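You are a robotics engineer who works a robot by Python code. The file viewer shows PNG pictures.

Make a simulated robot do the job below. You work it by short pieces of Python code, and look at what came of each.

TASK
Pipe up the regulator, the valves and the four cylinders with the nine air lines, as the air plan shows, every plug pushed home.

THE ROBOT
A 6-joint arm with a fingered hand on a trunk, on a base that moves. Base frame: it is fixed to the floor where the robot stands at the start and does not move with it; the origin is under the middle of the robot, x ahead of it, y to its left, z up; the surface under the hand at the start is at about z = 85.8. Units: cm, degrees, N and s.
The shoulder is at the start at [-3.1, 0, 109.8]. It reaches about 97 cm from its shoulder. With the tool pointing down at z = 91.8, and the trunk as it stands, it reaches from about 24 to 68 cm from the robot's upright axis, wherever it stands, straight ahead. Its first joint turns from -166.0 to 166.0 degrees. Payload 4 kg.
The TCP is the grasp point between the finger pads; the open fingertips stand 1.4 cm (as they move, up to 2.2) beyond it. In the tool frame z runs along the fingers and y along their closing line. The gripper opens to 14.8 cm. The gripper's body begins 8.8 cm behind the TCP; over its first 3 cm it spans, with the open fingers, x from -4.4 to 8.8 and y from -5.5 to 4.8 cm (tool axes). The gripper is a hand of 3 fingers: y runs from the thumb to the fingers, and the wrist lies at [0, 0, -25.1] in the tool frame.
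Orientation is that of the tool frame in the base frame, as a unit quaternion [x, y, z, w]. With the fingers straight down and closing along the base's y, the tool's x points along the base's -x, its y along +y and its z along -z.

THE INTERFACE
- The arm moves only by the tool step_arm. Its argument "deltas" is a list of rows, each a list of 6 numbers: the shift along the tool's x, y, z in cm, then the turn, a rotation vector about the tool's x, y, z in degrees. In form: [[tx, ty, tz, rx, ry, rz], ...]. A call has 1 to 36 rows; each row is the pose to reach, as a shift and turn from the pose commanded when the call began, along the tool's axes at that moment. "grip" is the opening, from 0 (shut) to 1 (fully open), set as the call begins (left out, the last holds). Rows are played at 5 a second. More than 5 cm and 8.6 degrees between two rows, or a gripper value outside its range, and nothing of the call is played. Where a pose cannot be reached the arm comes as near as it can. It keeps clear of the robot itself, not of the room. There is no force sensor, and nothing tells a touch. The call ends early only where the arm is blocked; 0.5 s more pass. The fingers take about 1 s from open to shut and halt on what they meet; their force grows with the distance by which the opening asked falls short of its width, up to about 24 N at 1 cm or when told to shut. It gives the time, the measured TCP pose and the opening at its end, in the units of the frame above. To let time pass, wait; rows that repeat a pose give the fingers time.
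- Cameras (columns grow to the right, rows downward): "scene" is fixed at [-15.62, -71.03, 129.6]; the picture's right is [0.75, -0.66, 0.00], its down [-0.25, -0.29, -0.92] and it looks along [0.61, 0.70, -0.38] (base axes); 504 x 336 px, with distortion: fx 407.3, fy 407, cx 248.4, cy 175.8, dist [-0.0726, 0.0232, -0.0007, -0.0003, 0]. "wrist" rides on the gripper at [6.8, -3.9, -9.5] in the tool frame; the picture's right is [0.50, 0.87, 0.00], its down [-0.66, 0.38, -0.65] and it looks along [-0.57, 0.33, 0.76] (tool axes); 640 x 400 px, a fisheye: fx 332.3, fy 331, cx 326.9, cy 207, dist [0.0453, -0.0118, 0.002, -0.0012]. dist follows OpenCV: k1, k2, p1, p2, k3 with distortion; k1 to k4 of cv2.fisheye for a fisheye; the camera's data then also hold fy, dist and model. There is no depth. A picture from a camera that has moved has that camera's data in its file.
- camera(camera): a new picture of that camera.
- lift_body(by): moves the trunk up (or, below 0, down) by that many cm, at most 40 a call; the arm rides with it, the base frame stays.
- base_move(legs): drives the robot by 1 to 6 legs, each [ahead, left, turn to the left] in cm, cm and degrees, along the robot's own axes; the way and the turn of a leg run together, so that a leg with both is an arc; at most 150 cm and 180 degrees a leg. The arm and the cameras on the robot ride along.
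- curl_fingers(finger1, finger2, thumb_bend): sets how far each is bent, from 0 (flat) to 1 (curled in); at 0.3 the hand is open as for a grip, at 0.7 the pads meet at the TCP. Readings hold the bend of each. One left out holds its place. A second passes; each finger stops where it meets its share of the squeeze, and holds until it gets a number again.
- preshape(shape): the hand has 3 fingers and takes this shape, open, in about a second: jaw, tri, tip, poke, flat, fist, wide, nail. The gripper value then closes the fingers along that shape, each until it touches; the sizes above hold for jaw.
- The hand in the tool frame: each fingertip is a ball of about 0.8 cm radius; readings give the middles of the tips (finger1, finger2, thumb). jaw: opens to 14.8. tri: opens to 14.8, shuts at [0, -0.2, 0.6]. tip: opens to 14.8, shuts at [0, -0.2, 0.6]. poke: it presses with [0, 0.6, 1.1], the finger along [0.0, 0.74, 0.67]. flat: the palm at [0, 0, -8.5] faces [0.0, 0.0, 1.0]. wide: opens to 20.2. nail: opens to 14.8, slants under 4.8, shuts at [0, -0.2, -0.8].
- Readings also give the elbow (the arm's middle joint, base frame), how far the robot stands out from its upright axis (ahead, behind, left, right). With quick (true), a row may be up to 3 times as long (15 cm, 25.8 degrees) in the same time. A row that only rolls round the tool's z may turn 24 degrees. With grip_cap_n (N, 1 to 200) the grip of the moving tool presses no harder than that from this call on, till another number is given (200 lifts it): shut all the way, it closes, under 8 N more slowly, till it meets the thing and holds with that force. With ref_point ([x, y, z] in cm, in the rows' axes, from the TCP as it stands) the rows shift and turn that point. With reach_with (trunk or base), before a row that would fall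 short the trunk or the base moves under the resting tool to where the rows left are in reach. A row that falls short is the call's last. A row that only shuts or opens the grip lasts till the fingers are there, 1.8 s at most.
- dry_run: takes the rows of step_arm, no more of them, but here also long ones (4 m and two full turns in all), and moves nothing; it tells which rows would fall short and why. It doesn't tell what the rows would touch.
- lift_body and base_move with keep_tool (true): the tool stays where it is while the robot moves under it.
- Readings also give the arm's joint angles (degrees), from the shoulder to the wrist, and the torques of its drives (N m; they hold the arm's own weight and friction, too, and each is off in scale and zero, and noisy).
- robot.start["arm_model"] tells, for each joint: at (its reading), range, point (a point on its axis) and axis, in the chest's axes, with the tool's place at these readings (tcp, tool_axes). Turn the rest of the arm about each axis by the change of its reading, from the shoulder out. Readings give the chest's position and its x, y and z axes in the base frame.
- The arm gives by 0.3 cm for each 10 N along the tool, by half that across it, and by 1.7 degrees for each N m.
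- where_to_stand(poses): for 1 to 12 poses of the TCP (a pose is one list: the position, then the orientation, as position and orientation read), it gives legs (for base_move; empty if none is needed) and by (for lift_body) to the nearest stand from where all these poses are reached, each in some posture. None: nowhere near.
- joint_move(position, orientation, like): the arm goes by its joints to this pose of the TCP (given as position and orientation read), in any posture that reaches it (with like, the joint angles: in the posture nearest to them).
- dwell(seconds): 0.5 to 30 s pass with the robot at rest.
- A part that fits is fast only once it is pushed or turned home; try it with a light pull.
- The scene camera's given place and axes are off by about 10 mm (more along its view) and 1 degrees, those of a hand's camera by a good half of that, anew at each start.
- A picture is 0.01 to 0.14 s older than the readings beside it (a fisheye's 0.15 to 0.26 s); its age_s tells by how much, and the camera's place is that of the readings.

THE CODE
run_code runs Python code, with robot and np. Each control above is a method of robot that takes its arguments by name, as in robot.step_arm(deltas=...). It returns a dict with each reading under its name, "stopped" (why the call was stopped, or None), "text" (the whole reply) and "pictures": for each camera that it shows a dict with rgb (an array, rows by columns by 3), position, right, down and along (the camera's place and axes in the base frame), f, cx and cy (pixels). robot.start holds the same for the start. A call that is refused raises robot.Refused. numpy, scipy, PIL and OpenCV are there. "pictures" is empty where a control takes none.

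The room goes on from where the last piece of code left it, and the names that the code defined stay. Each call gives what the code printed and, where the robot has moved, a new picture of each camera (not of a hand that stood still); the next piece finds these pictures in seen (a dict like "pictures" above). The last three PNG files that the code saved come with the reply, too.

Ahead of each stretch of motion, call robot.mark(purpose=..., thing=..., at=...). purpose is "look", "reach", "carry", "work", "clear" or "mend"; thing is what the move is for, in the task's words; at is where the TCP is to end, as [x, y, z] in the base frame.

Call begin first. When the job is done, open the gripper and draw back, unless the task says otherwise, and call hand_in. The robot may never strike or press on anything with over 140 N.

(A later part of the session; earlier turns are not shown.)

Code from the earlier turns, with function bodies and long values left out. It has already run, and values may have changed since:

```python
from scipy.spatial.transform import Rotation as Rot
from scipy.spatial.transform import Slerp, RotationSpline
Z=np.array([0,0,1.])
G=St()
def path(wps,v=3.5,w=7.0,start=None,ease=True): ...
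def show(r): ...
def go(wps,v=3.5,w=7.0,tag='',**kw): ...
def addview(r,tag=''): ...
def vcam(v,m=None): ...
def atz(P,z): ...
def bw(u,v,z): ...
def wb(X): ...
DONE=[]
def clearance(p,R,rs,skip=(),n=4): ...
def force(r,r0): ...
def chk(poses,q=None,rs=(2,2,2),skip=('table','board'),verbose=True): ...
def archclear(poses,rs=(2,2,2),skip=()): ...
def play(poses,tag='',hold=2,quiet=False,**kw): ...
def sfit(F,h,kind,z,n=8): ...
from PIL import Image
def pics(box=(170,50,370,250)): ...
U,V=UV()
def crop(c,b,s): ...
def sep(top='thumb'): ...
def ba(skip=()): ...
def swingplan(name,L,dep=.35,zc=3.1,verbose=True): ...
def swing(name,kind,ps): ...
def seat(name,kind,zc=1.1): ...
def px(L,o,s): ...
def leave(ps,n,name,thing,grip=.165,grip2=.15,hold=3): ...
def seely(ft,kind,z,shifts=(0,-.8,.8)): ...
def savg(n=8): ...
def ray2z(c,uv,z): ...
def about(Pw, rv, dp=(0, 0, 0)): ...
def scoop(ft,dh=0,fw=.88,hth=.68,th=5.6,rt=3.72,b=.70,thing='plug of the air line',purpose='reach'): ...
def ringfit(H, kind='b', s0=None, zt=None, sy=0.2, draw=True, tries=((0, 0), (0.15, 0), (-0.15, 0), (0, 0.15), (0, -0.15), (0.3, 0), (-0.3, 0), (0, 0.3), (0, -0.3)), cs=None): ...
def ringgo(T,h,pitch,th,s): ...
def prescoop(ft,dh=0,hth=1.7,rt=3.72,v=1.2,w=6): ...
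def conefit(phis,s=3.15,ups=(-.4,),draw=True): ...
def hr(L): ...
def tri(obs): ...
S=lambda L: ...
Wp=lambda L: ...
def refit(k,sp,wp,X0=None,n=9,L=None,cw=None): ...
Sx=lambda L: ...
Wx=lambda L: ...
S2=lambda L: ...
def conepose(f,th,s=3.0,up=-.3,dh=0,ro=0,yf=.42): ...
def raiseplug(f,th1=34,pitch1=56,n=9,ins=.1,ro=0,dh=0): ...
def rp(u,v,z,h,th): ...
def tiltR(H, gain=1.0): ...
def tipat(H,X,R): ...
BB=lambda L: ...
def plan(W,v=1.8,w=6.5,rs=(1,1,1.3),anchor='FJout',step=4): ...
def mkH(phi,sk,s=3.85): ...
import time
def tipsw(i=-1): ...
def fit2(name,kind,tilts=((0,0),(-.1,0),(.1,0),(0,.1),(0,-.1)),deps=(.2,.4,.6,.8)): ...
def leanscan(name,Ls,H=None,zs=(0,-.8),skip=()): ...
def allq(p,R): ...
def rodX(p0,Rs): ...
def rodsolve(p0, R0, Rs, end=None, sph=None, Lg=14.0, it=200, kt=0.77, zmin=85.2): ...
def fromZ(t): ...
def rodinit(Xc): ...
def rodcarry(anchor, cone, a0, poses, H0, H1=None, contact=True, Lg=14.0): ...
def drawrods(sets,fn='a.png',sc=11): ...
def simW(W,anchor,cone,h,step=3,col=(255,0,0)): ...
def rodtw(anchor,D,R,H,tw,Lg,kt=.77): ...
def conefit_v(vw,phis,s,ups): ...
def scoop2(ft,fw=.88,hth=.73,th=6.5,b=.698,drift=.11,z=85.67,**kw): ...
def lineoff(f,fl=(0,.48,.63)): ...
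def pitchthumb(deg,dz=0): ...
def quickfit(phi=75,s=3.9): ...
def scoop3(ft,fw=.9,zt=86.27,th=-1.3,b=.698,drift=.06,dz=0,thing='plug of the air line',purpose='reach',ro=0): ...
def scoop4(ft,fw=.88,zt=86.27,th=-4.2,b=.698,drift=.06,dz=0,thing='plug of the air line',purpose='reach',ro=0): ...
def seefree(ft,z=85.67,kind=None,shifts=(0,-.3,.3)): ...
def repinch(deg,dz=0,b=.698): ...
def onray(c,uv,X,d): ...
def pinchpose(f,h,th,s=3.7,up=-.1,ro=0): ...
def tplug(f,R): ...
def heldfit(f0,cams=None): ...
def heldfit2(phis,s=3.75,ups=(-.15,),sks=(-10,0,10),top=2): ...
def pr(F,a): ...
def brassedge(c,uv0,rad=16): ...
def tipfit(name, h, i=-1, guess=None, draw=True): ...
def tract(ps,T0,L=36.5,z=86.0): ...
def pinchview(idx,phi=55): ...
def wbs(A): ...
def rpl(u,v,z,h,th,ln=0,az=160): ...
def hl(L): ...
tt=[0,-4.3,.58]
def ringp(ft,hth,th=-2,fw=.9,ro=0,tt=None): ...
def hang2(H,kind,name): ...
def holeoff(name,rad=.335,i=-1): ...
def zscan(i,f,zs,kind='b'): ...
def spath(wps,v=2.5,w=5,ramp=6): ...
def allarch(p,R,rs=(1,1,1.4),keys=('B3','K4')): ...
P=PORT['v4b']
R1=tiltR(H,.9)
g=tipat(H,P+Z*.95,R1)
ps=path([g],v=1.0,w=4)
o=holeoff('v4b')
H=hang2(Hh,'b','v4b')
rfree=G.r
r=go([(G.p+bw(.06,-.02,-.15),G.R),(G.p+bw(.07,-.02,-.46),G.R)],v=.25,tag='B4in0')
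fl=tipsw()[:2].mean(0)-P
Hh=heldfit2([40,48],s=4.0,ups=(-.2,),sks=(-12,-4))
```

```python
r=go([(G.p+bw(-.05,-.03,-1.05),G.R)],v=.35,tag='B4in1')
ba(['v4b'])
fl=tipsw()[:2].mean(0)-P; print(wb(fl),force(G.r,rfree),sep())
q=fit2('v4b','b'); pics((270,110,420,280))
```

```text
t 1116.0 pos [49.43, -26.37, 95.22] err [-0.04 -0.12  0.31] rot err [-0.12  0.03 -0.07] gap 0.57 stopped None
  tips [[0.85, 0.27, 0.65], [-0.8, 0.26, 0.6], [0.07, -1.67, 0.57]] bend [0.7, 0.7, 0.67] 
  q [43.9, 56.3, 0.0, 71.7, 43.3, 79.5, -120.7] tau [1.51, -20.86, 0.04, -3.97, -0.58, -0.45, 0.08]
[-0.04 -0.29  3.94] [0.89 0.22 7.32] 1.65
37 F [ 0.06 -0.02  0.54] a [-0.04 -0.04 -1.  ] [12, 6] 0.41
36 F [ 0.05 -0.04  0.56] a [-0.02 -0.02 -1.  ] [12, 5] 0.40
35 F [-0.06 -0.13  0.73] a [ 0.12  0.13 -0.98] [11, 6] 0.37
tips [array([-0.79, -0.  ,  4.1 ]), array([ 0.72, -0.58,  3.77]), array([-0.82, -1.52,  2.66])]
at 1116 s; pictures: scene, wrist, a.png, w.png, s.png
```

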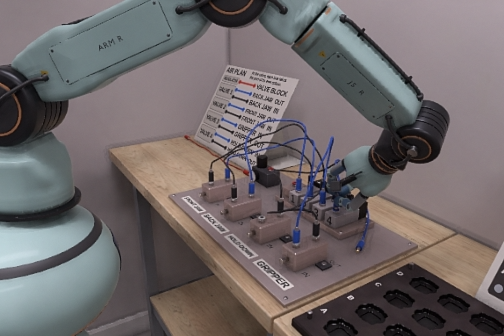

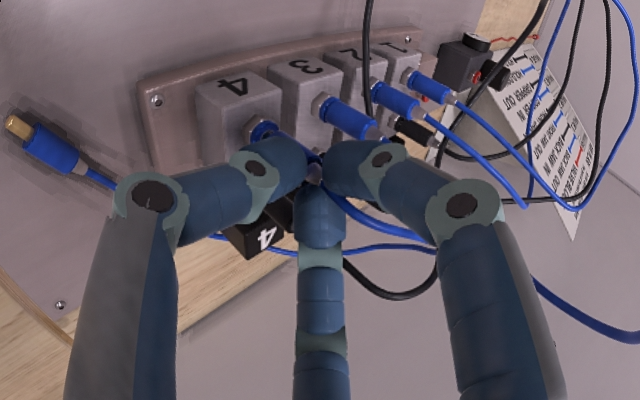

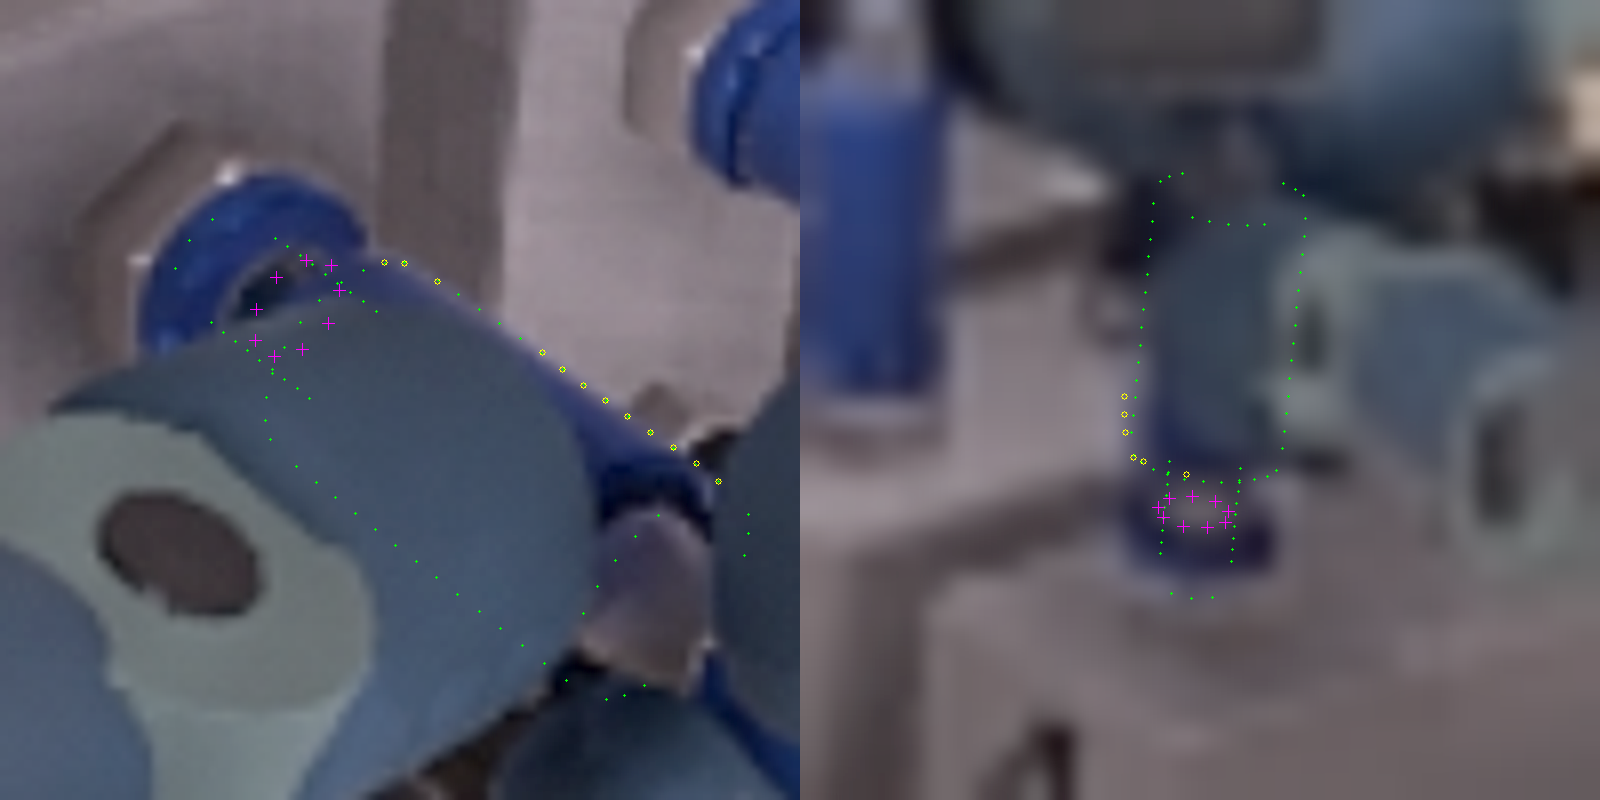

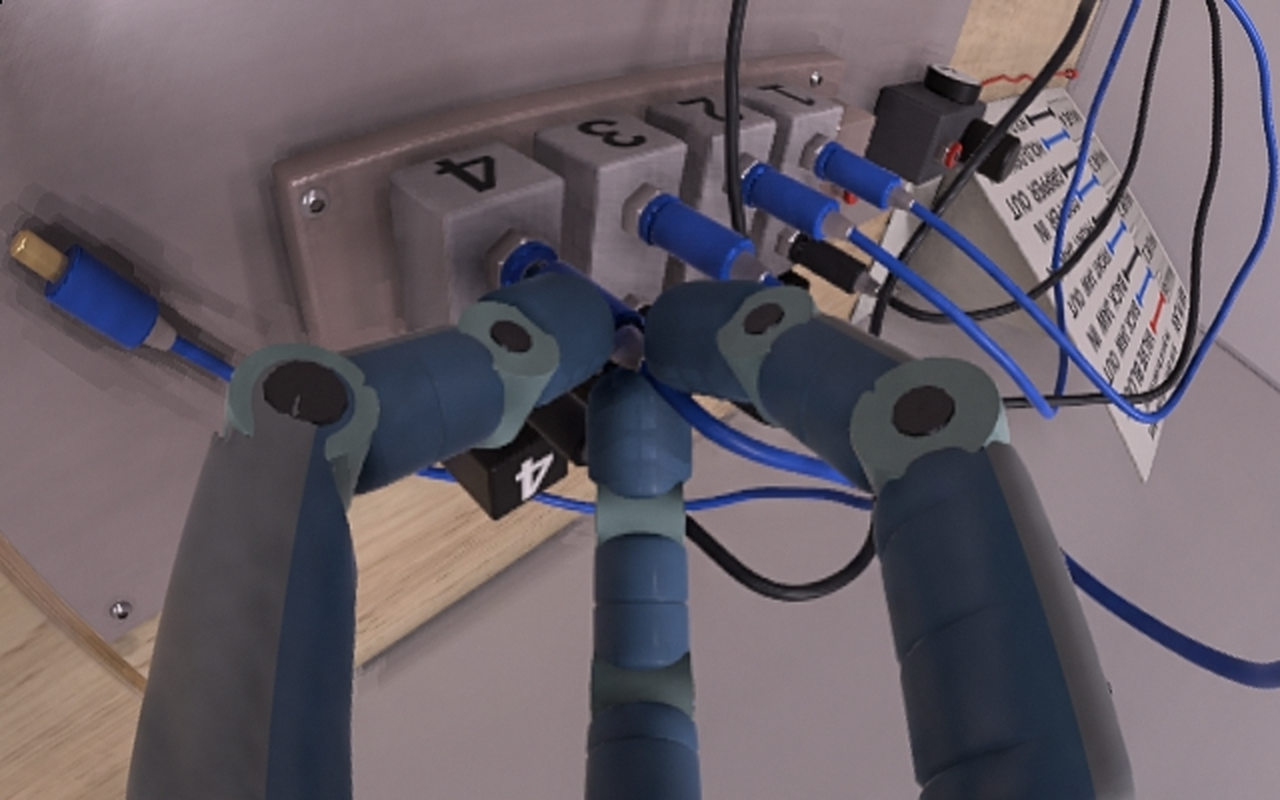

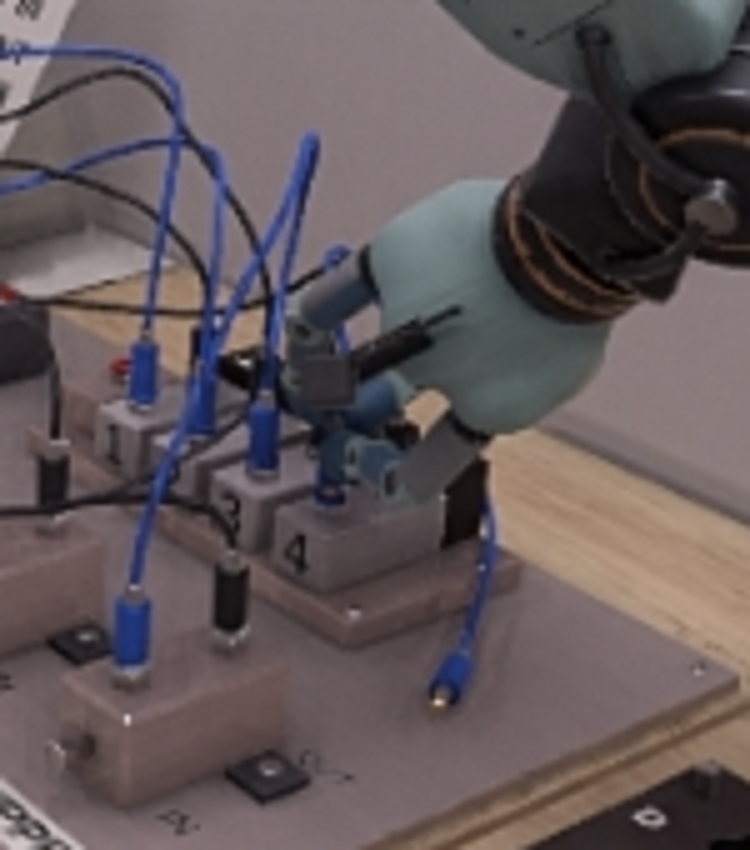

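```python
for L in (270,280,290,300,310):
    print(L); ps=swingplan('v4b',L,dep=.55,zc=2.95); print(allarch(*ps[-1],rs=(2,2,2)))
```

```text
270
plug [0.48, 0.52, 0.53, 0.45, 0.41, 0.4, 0.42, 0.46, 0.5, 0.52] (0.0, 'f2.2', 'P_v4k') [(-1.5, 'body', 'B3', 9), (-1.1, 'f2.0', 'K4', 8)]
rows 10 end q [  27.   41.    0.   89.    3.   46. -109.] min margin [121.  63.  99.  58. 123.  37.  51.] min q6 46 max step 6 err 0.00 clear ((0.02, 'f2.2', 'P_v4k'), 6)
{'B3:palm': -0.6, 'B3:body': -1.5, 'B3:cam': -1.0, 'K4:f2.0': -0.9, 'K4:f2.1': 0.4, 'K4:f2.2': 0.6}
280
plug [0.48, 0.51, 0.55, 0.46, 0.4, 0.37, 0.38, 0.41, 0.46, 0.5, 0.52] (0.2, 'f2.2', 'P_v4k') [(-1.5, 'body', 'B3', 10), (-1.0, 'f2.0', 'K4', 8)]
rows 11 end q [  27.   41.    0.   89.    3.   46. -119.] min margin [121.  62.  99.  58. 123.  37.  48.] min q6 46 max step 5 err 0.00 clear ((0.22, 'f2.2', 'P_v4k'), 5)
{'B3:palm': -0.8, 'B3:body': -1.5, 'B3:cam': 0.4, 'K4:f2.0': -0.3, 'K4:f2.1': 0.7}
290
plug [0.47, 0.51, 0.53, 0.48, 0.41, 0.37, 0.35, 0.37, 0.41, 0.45, 0.5, 0.52] (-0.01, 'f2.1', 'P_v3k') [(-1.5, 'body', 'B3', 11), (-1.0, 'f2.1', 'K4', 1)]
rows 12 end q [  27.   41.    0.   89.    3.   46. -129.] min margin [121.  62.  99.  58. 123.  36.  42.] min q6 46 max step 5 err 0.00 clear ((0.39, 'f2.2', 'P_v4k'), 5)
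{'B3:palm': -1.0, 'B3:body': -1.5, 'K4:f2.0': 0.4}
300
plug [0.47, 0.5, 0.52, 0.49, 0.42, 0.37, 0.34, 0.34, 0.36, 0.41, 0.45, 0.5, 0.52] (0.25, 'f2.1', 'P_v3k') [(-1.5, 'body', 'B3', 12), (-1.2, 'f2.0', 'K3', 12)]
rows 13 end q [  27.   41.    0.   89.    3.   46. -139.] min margin [121.  62.  99.  58. 123.  36.  33.] min q6 46 max step 4 err 0.00 clear ((0.51, 'f2.2', 'P_v4k'), 4)
{'B3:palm': -1.2, 'B3:f2.0': 0.0, 'B3:f2.1': 0.1, 'B3:f2.2': 0.8, 'B3:body': -1.5}
310
plug [0.47, 0.49, 0.51, 0.51, 0.44, 0.38, 0.34, 0.32, 0.33, 0.36, 0.41, 0.46, 0.5, 0.52] (-0.23, 'f2.1', 'P_v3b') [(-1.6, 'palm', 'B3', 13), (-1.2, 'f2.0', 'K4', 6)]
rows 14 end q [  27.   41.    0.   89.    3.   46. -149.] min margin [121.  62.  99.  58. 123.  36.  23.] min q6 46 max step 4 err 0.02 clear ((0.14, 'f2.1', 'P_v3b'), 13)
{'B3:palm': -1.6, 'B3:f2.0': -0.7, 'B3:f2.1': -0.7, 'B3:f2.2': 0.2, 'B3:body': -1.5}
at 1116 s; pictures: none, as the robot has not moved
```

```python
ps=swingplan('v4b',282,dep=.55,zc=2.95,verbose=False)
f=swing('v4b','b',ps)
pics((270,110,420,280))
```

```text
t 1119.7 pos [49.73, -25.36, 93.97] err [-0.06  0.02  0.12] rot err [ 0.24  0.15 -0.16] gap 2.61 stopped None
  tips [[1.82, 0.95, 0.62], [-1.77, 1.22, 0.59], [0.04, -2.06, 0.56]] bend [0.63, 0.63, 0.63] 
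  q [26.8, 41.2, 0.0, 89.2, 3.0, 46.1, -121.2] tau [0.12, -22.3, -0.09, -5.93, 0.1, -0.21, 0.0]
gap 0.63 axis [ 0.03 -0.01 -1.  ] tilt 1.8 at port [ 0.02 -0.02] [39] rms 0.37 sd [0.02 0.01 0.05 0.01 0.01] | tool F [ 0.03 -0.11  2.39] [-0.03 -0.02  1.  ]
TCP-port [0.01 0.08 3.02]
at 1120 s; pictures: scene, wrist, b.png, w.png, s.png
```

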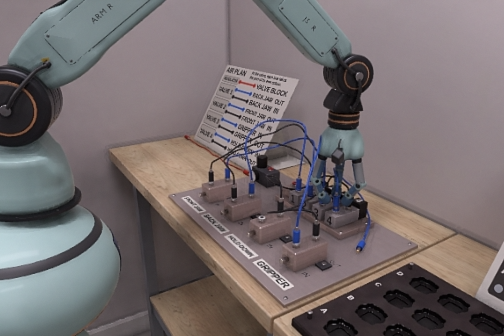

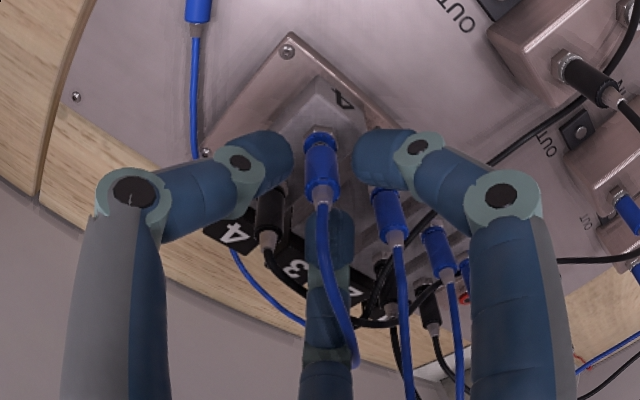

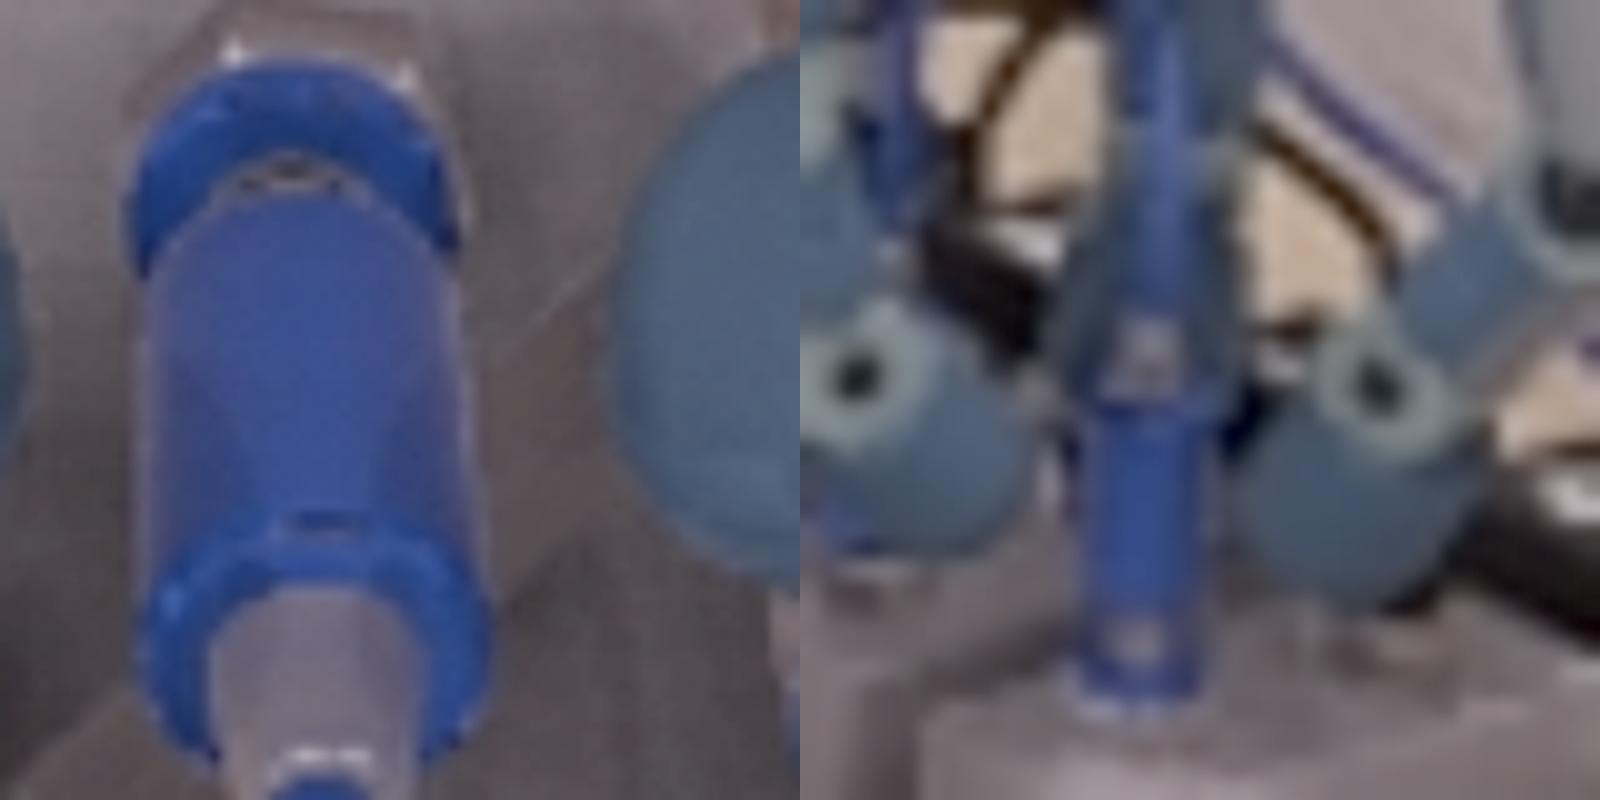

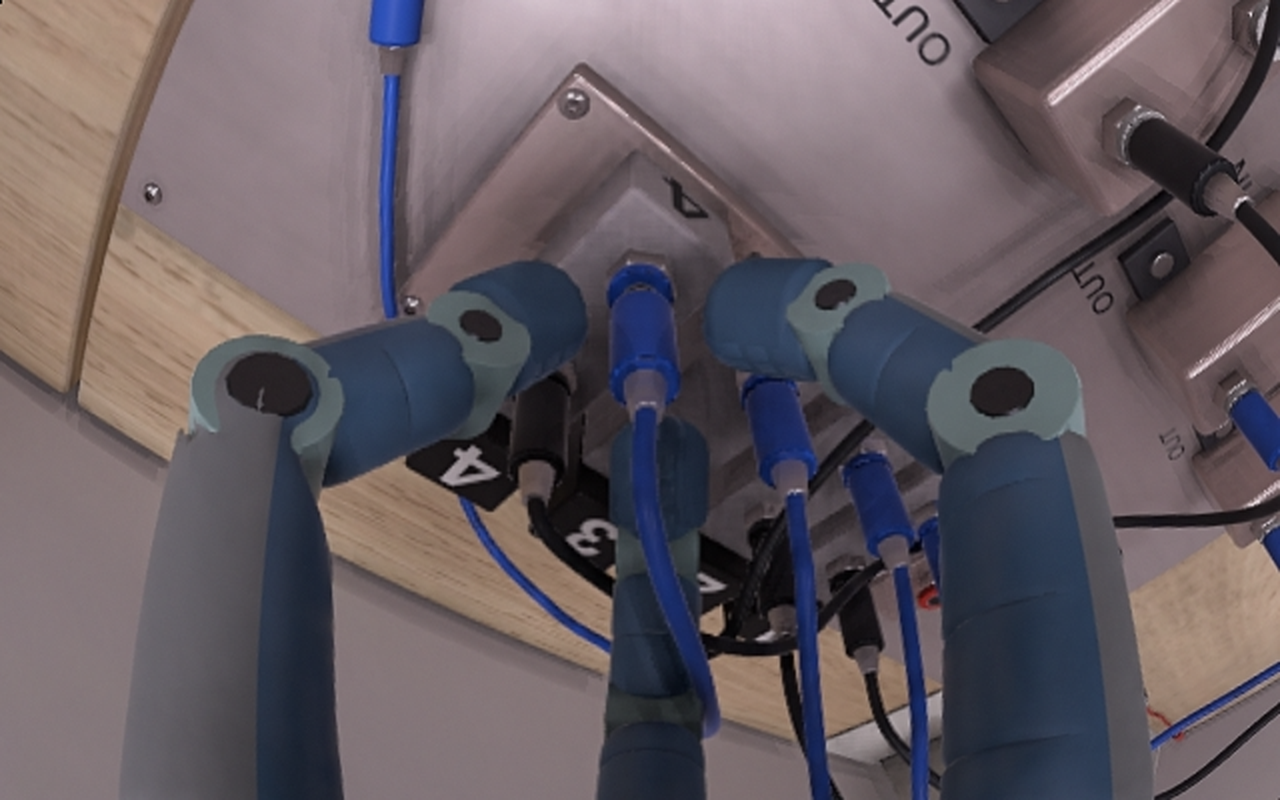

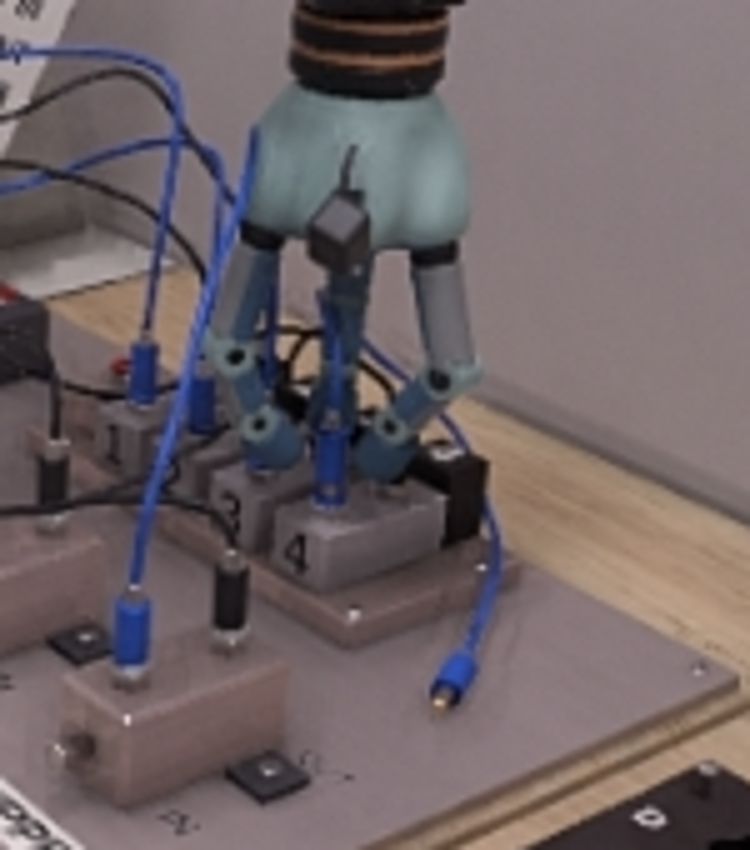

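```python
seat('v4b','b')
```

```text
t 1123.2 pos [49.72, -25.47, 93.06] err [0.02 0.26 1.06] rot err [ 0.14 -0.31 -0.27] gap 0.73 stopped None
  tips [[0.88, 0.6, 0.6], [-0.87, 0.6, 0.45], [-0.06, -0.98, 0.42]] bend [0.69, 0.69, 0.68] 
  q [27.1, 42.3, 0.0, 88.9, 3.2, 45.0, -121.8] tau [4.11, -8.37, -0.01, 0.12, -1.26, -0.3, 0.03]
  cmd 1.10 TCP over port 2.16 force [ 2.05  7.3  23.68]
  cmd 2.78 TCP over port 2.42 force [ 2.98  5.54 -9.27]
at 1125 s; pictures: scene, wrist, a.png, b.png
```

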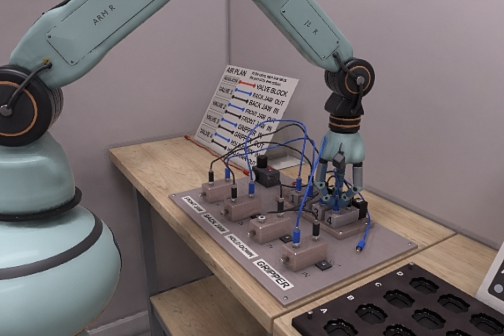

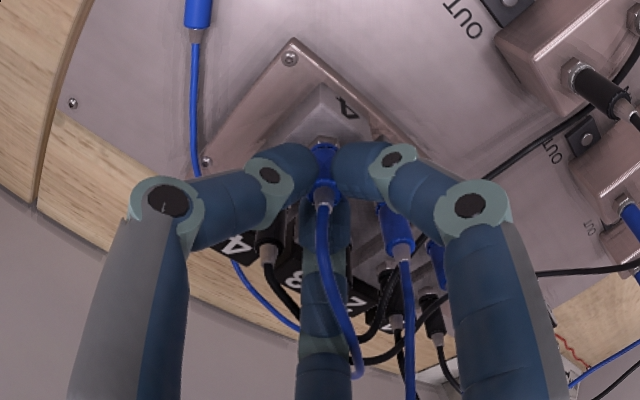

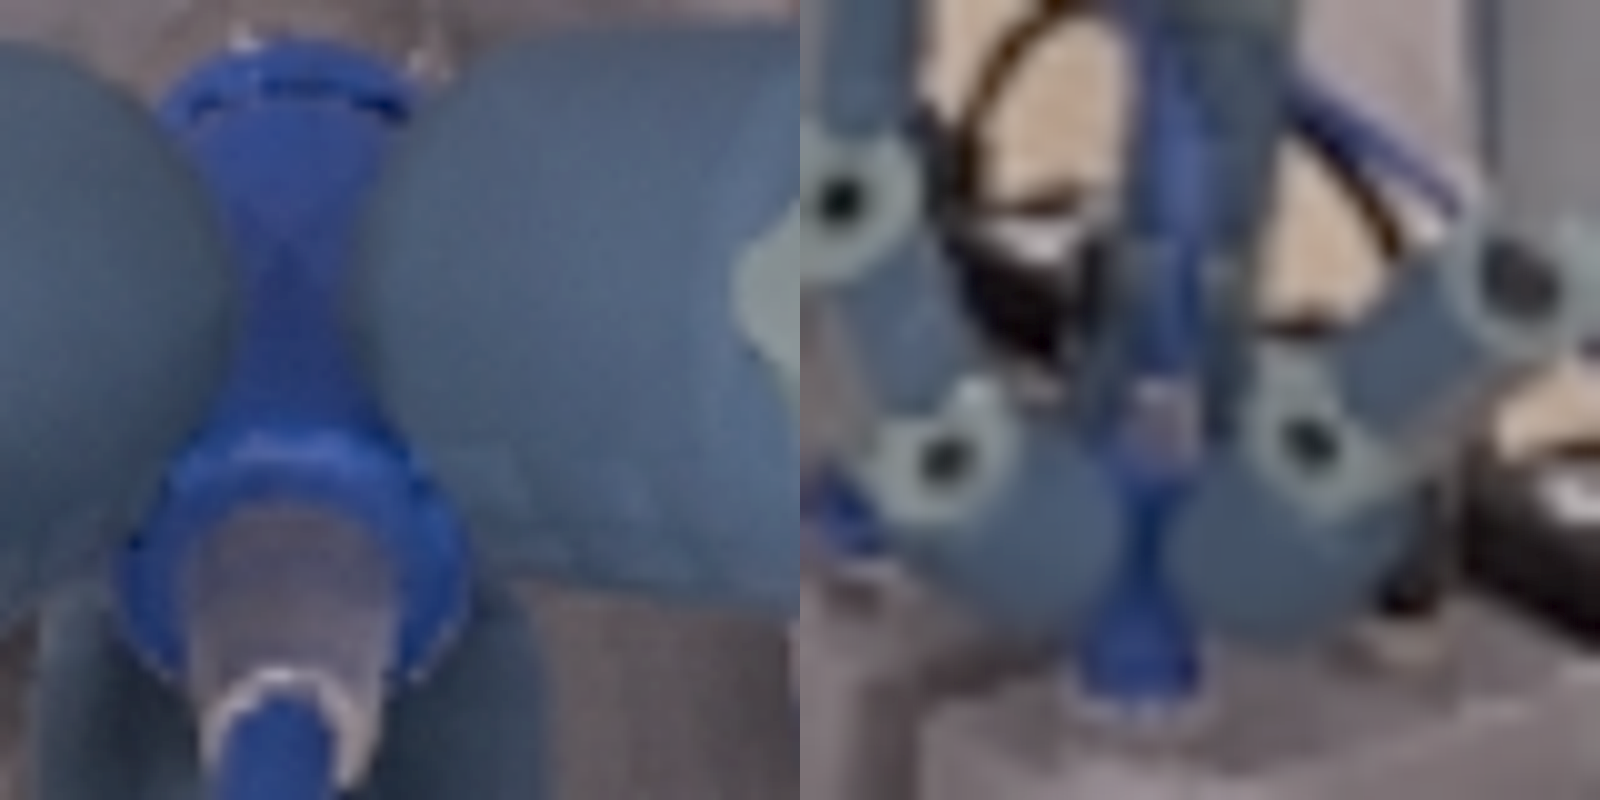

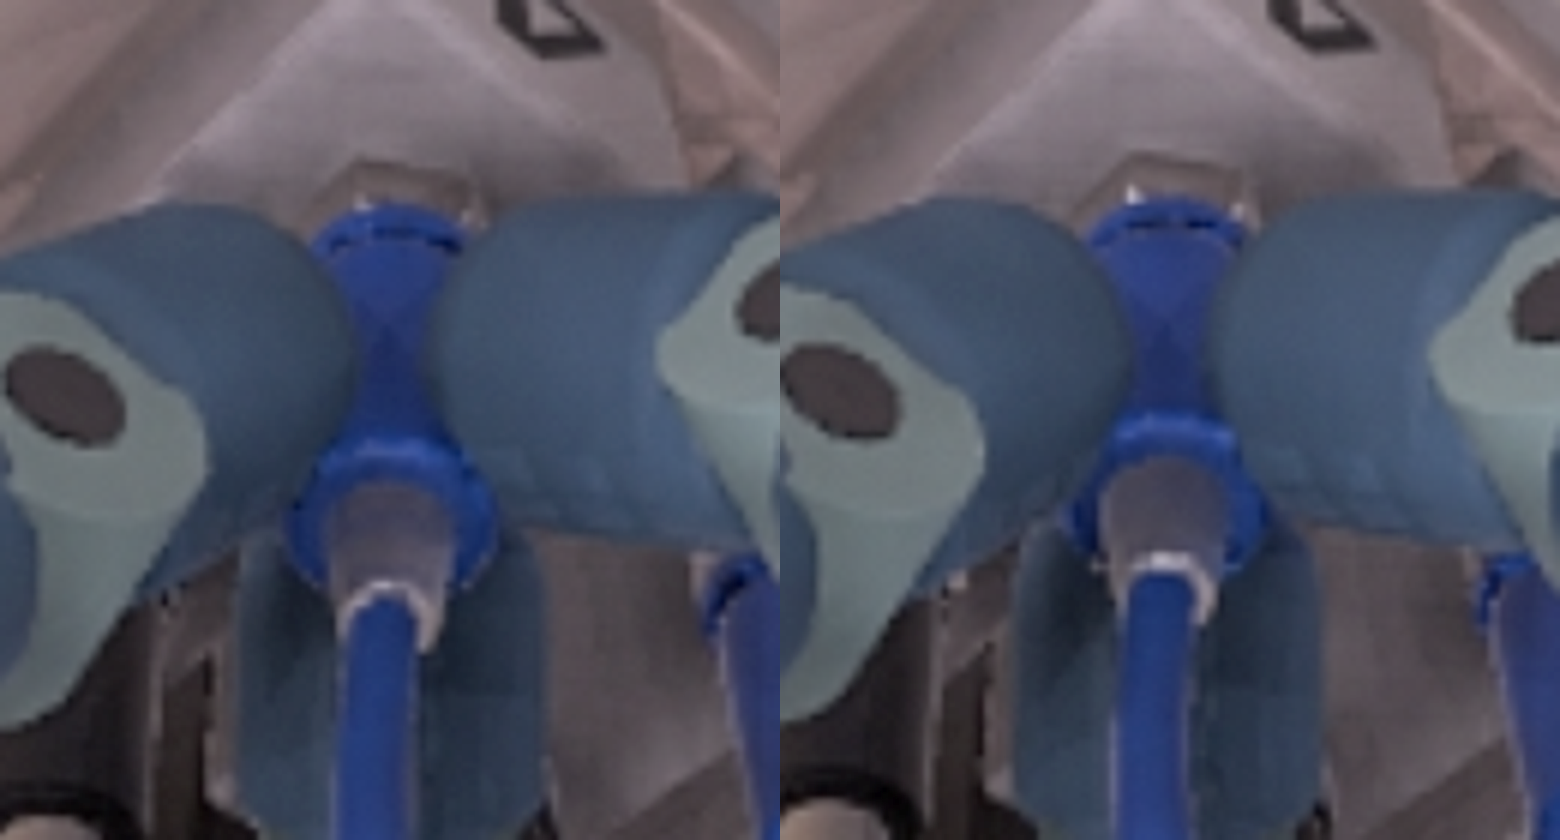

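```python
DONE.append('v4b'); D0=list(DONE)
ft=sfit(ray2z(savg(4),px([447,690],[270,110],5),86.43),205,'b',86.43)
f0=seely(ft,'b',86.43,(0,-.4,.4)) if False else ft
hT=np.degrees(np.arctan2(ft['a']@V,ft['a']@U))%360
g=ringp(ft,3.4,ro=-2,tt=tt); print(clearance(*ringp(ft,.6,ro=-2,tt=tt),(1.5,1.5,4.3),skip=('table','board'),n=3))
for hh in (.6,3.4,6,9,12,15): print(hh,allarch(*ringp(ft,hh,ro=-2,tt=tt),rs=(1.5,1.5,2)), archclear([ringp(ft,hh,ro=-2,tt=tt)])[:1])
```

```text
scene: F [ 51.64 -25.57  86.43] heading -153 [36] 0.24
[(0.72, 'f1.2', 'base'), (1.01, 'f1.1', 'V4'), (1.42, 'f1.0', 'P_v4b')]
0.6 {} [(2.0, 'f1.0', 'K4', 0)]
3.4 {} [(1.3, 'f1.0', 'K4', 0)]
6 {'B3:cam': -0.6} [(-0.6, 'cam', 'B3', 0)]
9 {'B3:cam': -0.6} [(-0.6, 'cam', 'B3', 0)]
12 {} [(1.9, 'cam', 'B3', 0)]
15 {} [(3.3, 'f1.0', 'B3', 0)]
at 1125 s; pictures: c.png
```

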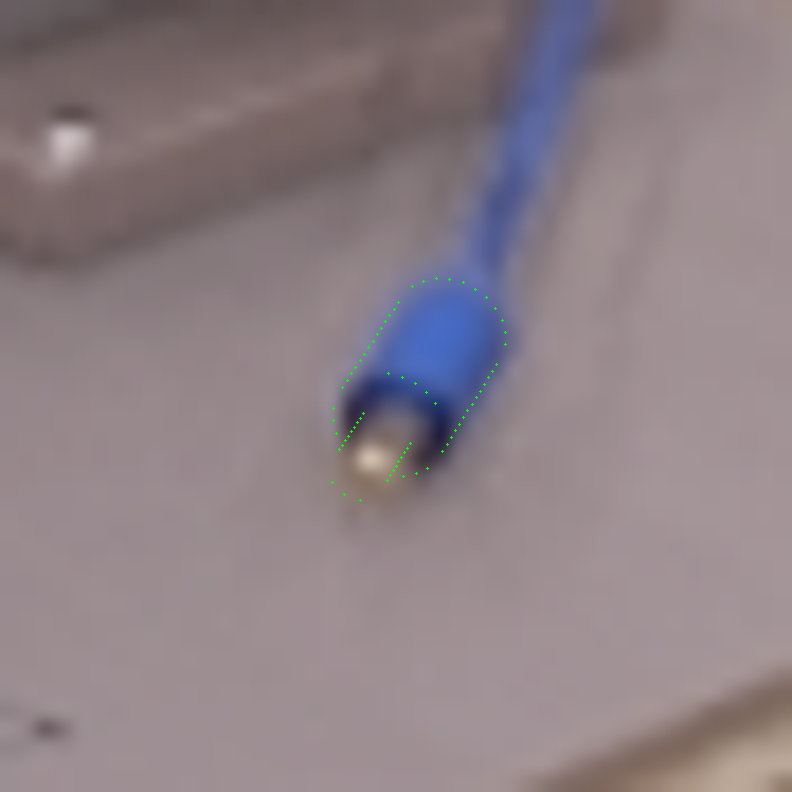

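```python
p0=G.p.copy(); R0=G.R; g=ringp(ft,3.3,ro=-2,tt=tt)
Rm=Slerp([0,1],Rot.concatenate([R0,g[1]]))
up=[(p0+Z*.05,R0)]*2+path([(atz(p0,97),R0),(atz(p0+bw(-.2,-1.2,0),102),R0)],v=2.2,w=6,start=(p0,R0),ease=False)
rest=path([(bw(54,-23.5,102.5),Rm(.15)),(bw(55.2,-27,98),Rm(.5)),(bw(55.2,-26,93),Rm(.9)),g],v=2.6,w=7,start=up[-1])
ps=up+rest
chk(ps,rs=(1.9,1.9,1.9),skip=('table','board','c_v4b','P_v4b'))
for j,(p,R) in enumerate(ps[5:]): print(wb(p),allarch(p,R,rs=(1.9,1.9,1.9)),end=' | ')
r=leave(ps,len(up),'v4b','free plug of the fourth blue air line',grip=.165,grip2=.14,hold=1)
r=robot.curl_fingers(finger1=.662,finger2=.662,thumb_bend=.513); G.r=r; time.sleep(.5); addview(r,'hover'); show(r)
ba(); f1=seely(ft,'b',86.43,(0,-.3,.3,-.6,.6))
pics((230,70,480,300))
```

```text
rows 19 end q [ 34.  50.   0.  79.   7.  48. -56.] min margin [128.  68.  99.  58. 157.  54.  49.] min q6 46 max step 6 err 0.02 clear ((0.6, 'f2.2', 'P_v4k'), 0)
[ 53.08 -18.32 102.  ] {'B3:f1.0': -0.1, 'B3:f1.1': -0.1} | [ 53.3  -19.63 102.25] {'B3:f1.0': -1.2, 'B3:f1.1': -1.1} | [ 53.73 -22.05 102.48] {'B3:f1.0': 0.6, 'B3:f1.1': 0.7} | [ 54.11 -23.99 102.43] {} | [ 54.47 -25.27 101.61] {} | [ 54.84 -26.29 100.23] {} | [ 55.12 -26.9   98.74] {} | [ 55.22 -26.99  97.55] {} | [ 55.26 -26.89  96.53] {} | [ 55.28 -26.7   95.54] {} | [ 55.26 -26.42  94.44] {} | [ 55.21 -26.04  93.14] {} | [ 54.86 -24.76  91.28] {} | [ 54.66 -24.05  90.46] {} | t 1129.8 pos [49.8, -32.57, 90.58] err [-0.11  0.22  0.12] rot err [-0.36  0.16 -0.19] gap 2.13 stopped None
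  tips [[1.63, 0.93, 0.62], [-1.68, 0.94, 0.51], [0.04, -1.77, 0.61]] bend [0.64, 0.64, 0.64] 
  q [33.8, 49.6, 0.0, 79.1, 6.5, 48.1, -55.6] tau [1.14, -24.18, -0.03, -5.94, 0.05, -0.07, 0.02]
t 1130.6 pos [49.77, -32.6, 90.61] err [-0.14  0.19  0.15] rot err [-0.34 -0.   -0.04] gap 3.69 stopped None
  tips [[1.28, 0.67, 0.55], [-1.31, 0.81, 0.6], [-0.08, -4.36, 0.55]] bend [0.66, 0.66, 0.51] 
  q [33.9, 49.5, 0.0, 79.1, 6.5, 48.2, -55.8] tau [1.17, -23.9, -0.38, -5.96, -0.02, 0.0, 0.03]
lying [ 51.41 -25.78  86.42] heading -152.0 phi 92.4 skew -0.8 | along -4.38 up 3.58 side -0.22 n [60] rms 0.43
at 1131 s; pictures: scene, wrist, a.png, w.png, s.png
```

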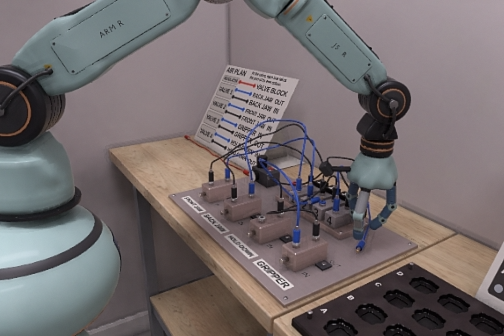

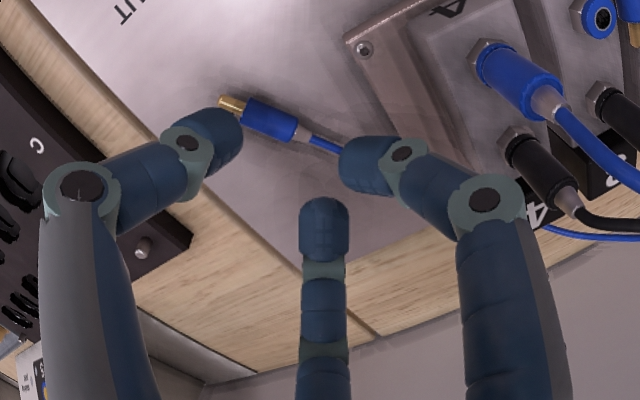

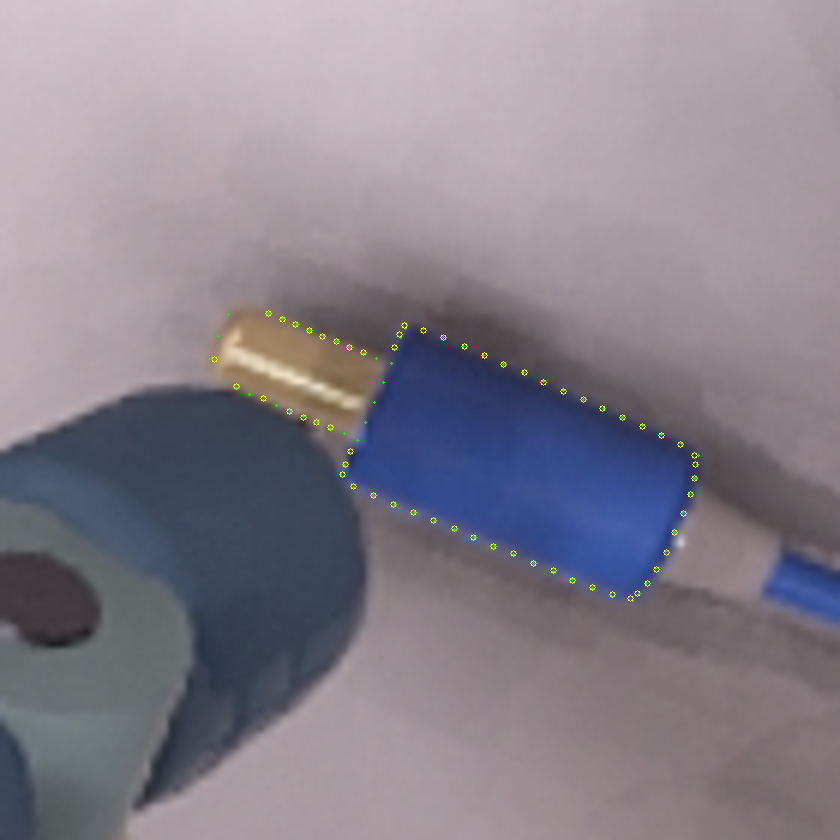

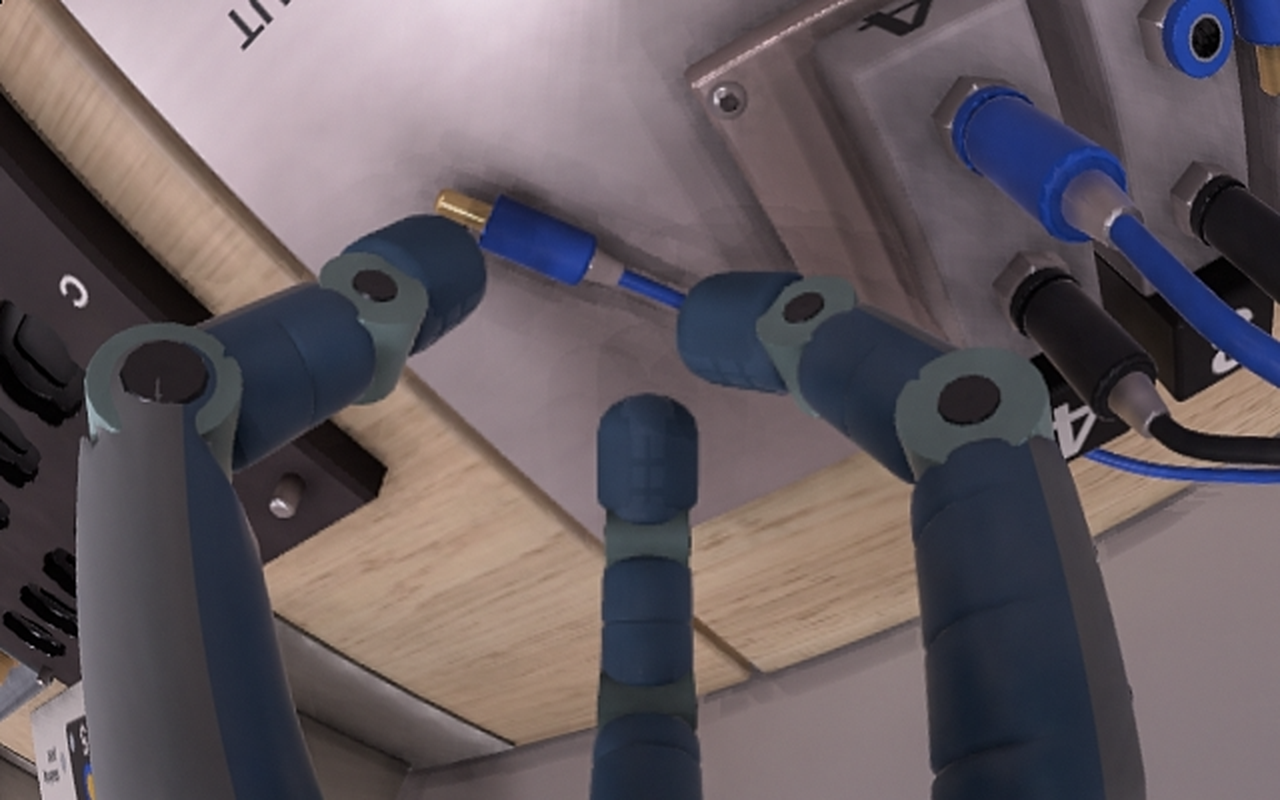

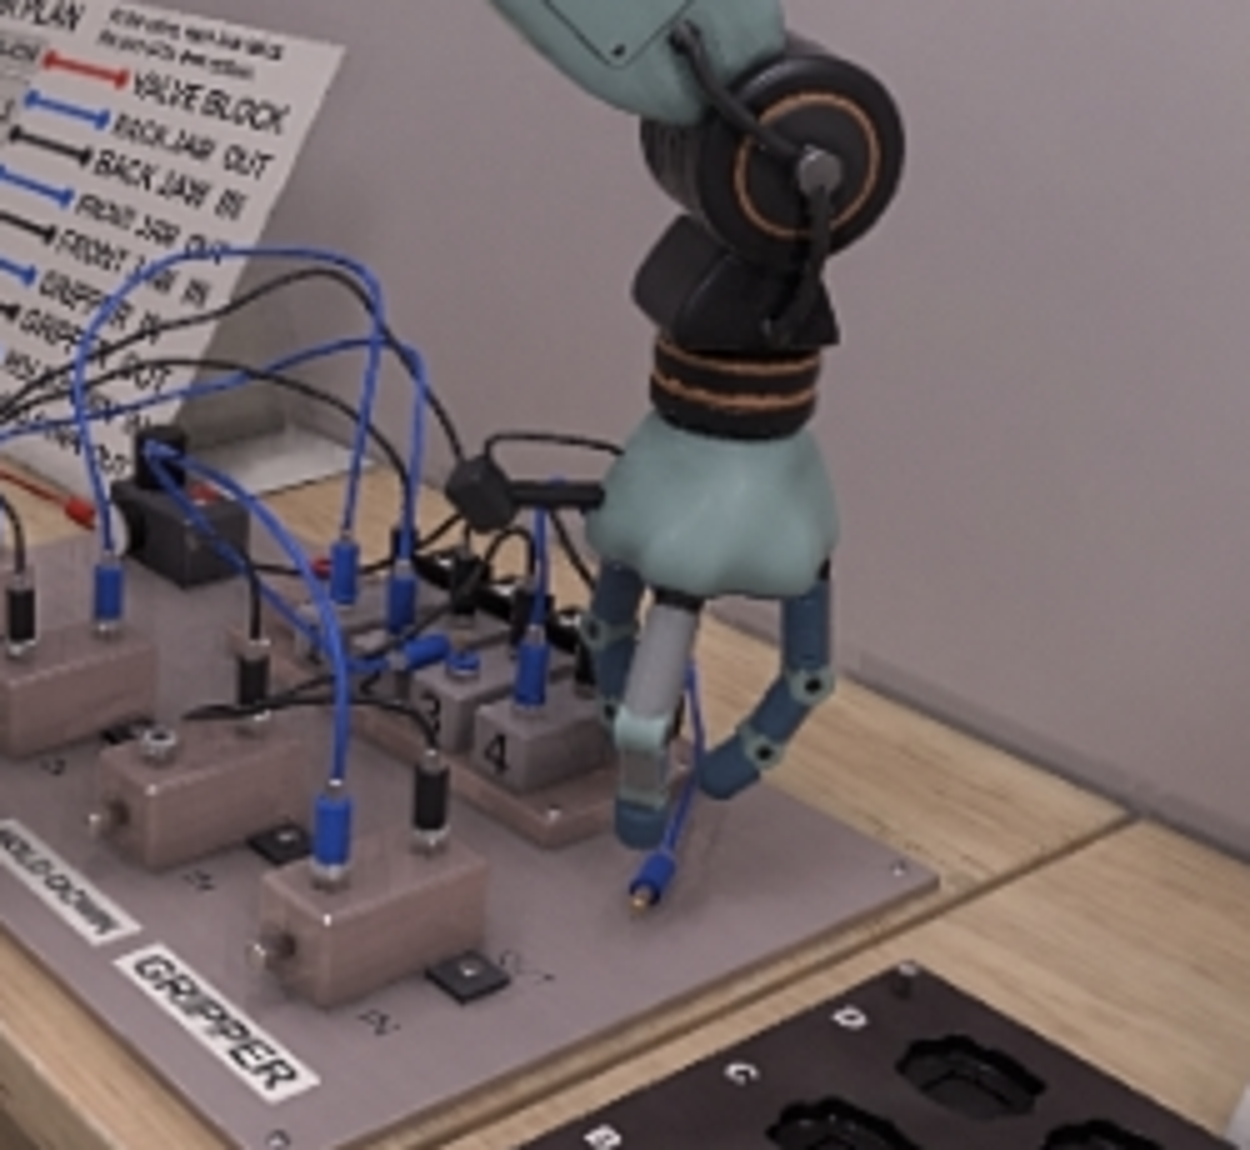

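```python
cs=savg(16); cw=vcam(G.views[-1])
Image.fromarray(crop(cs,(245,145,355,255),12)).save('a.png')
Image.fromarray(crop(cw,(540,0,640,100),10)).save('b.png')
X,res=tri([(cs,px([450,645],[230,70],5)),(cw,np.array([636,22]))]); print(wb(X),res)
```

```text
[ 54.02 -10.75  90.66] [-0.65 -0.45 -0.12  0.08]
at 1131 s; pictures: a.png, b.png
```

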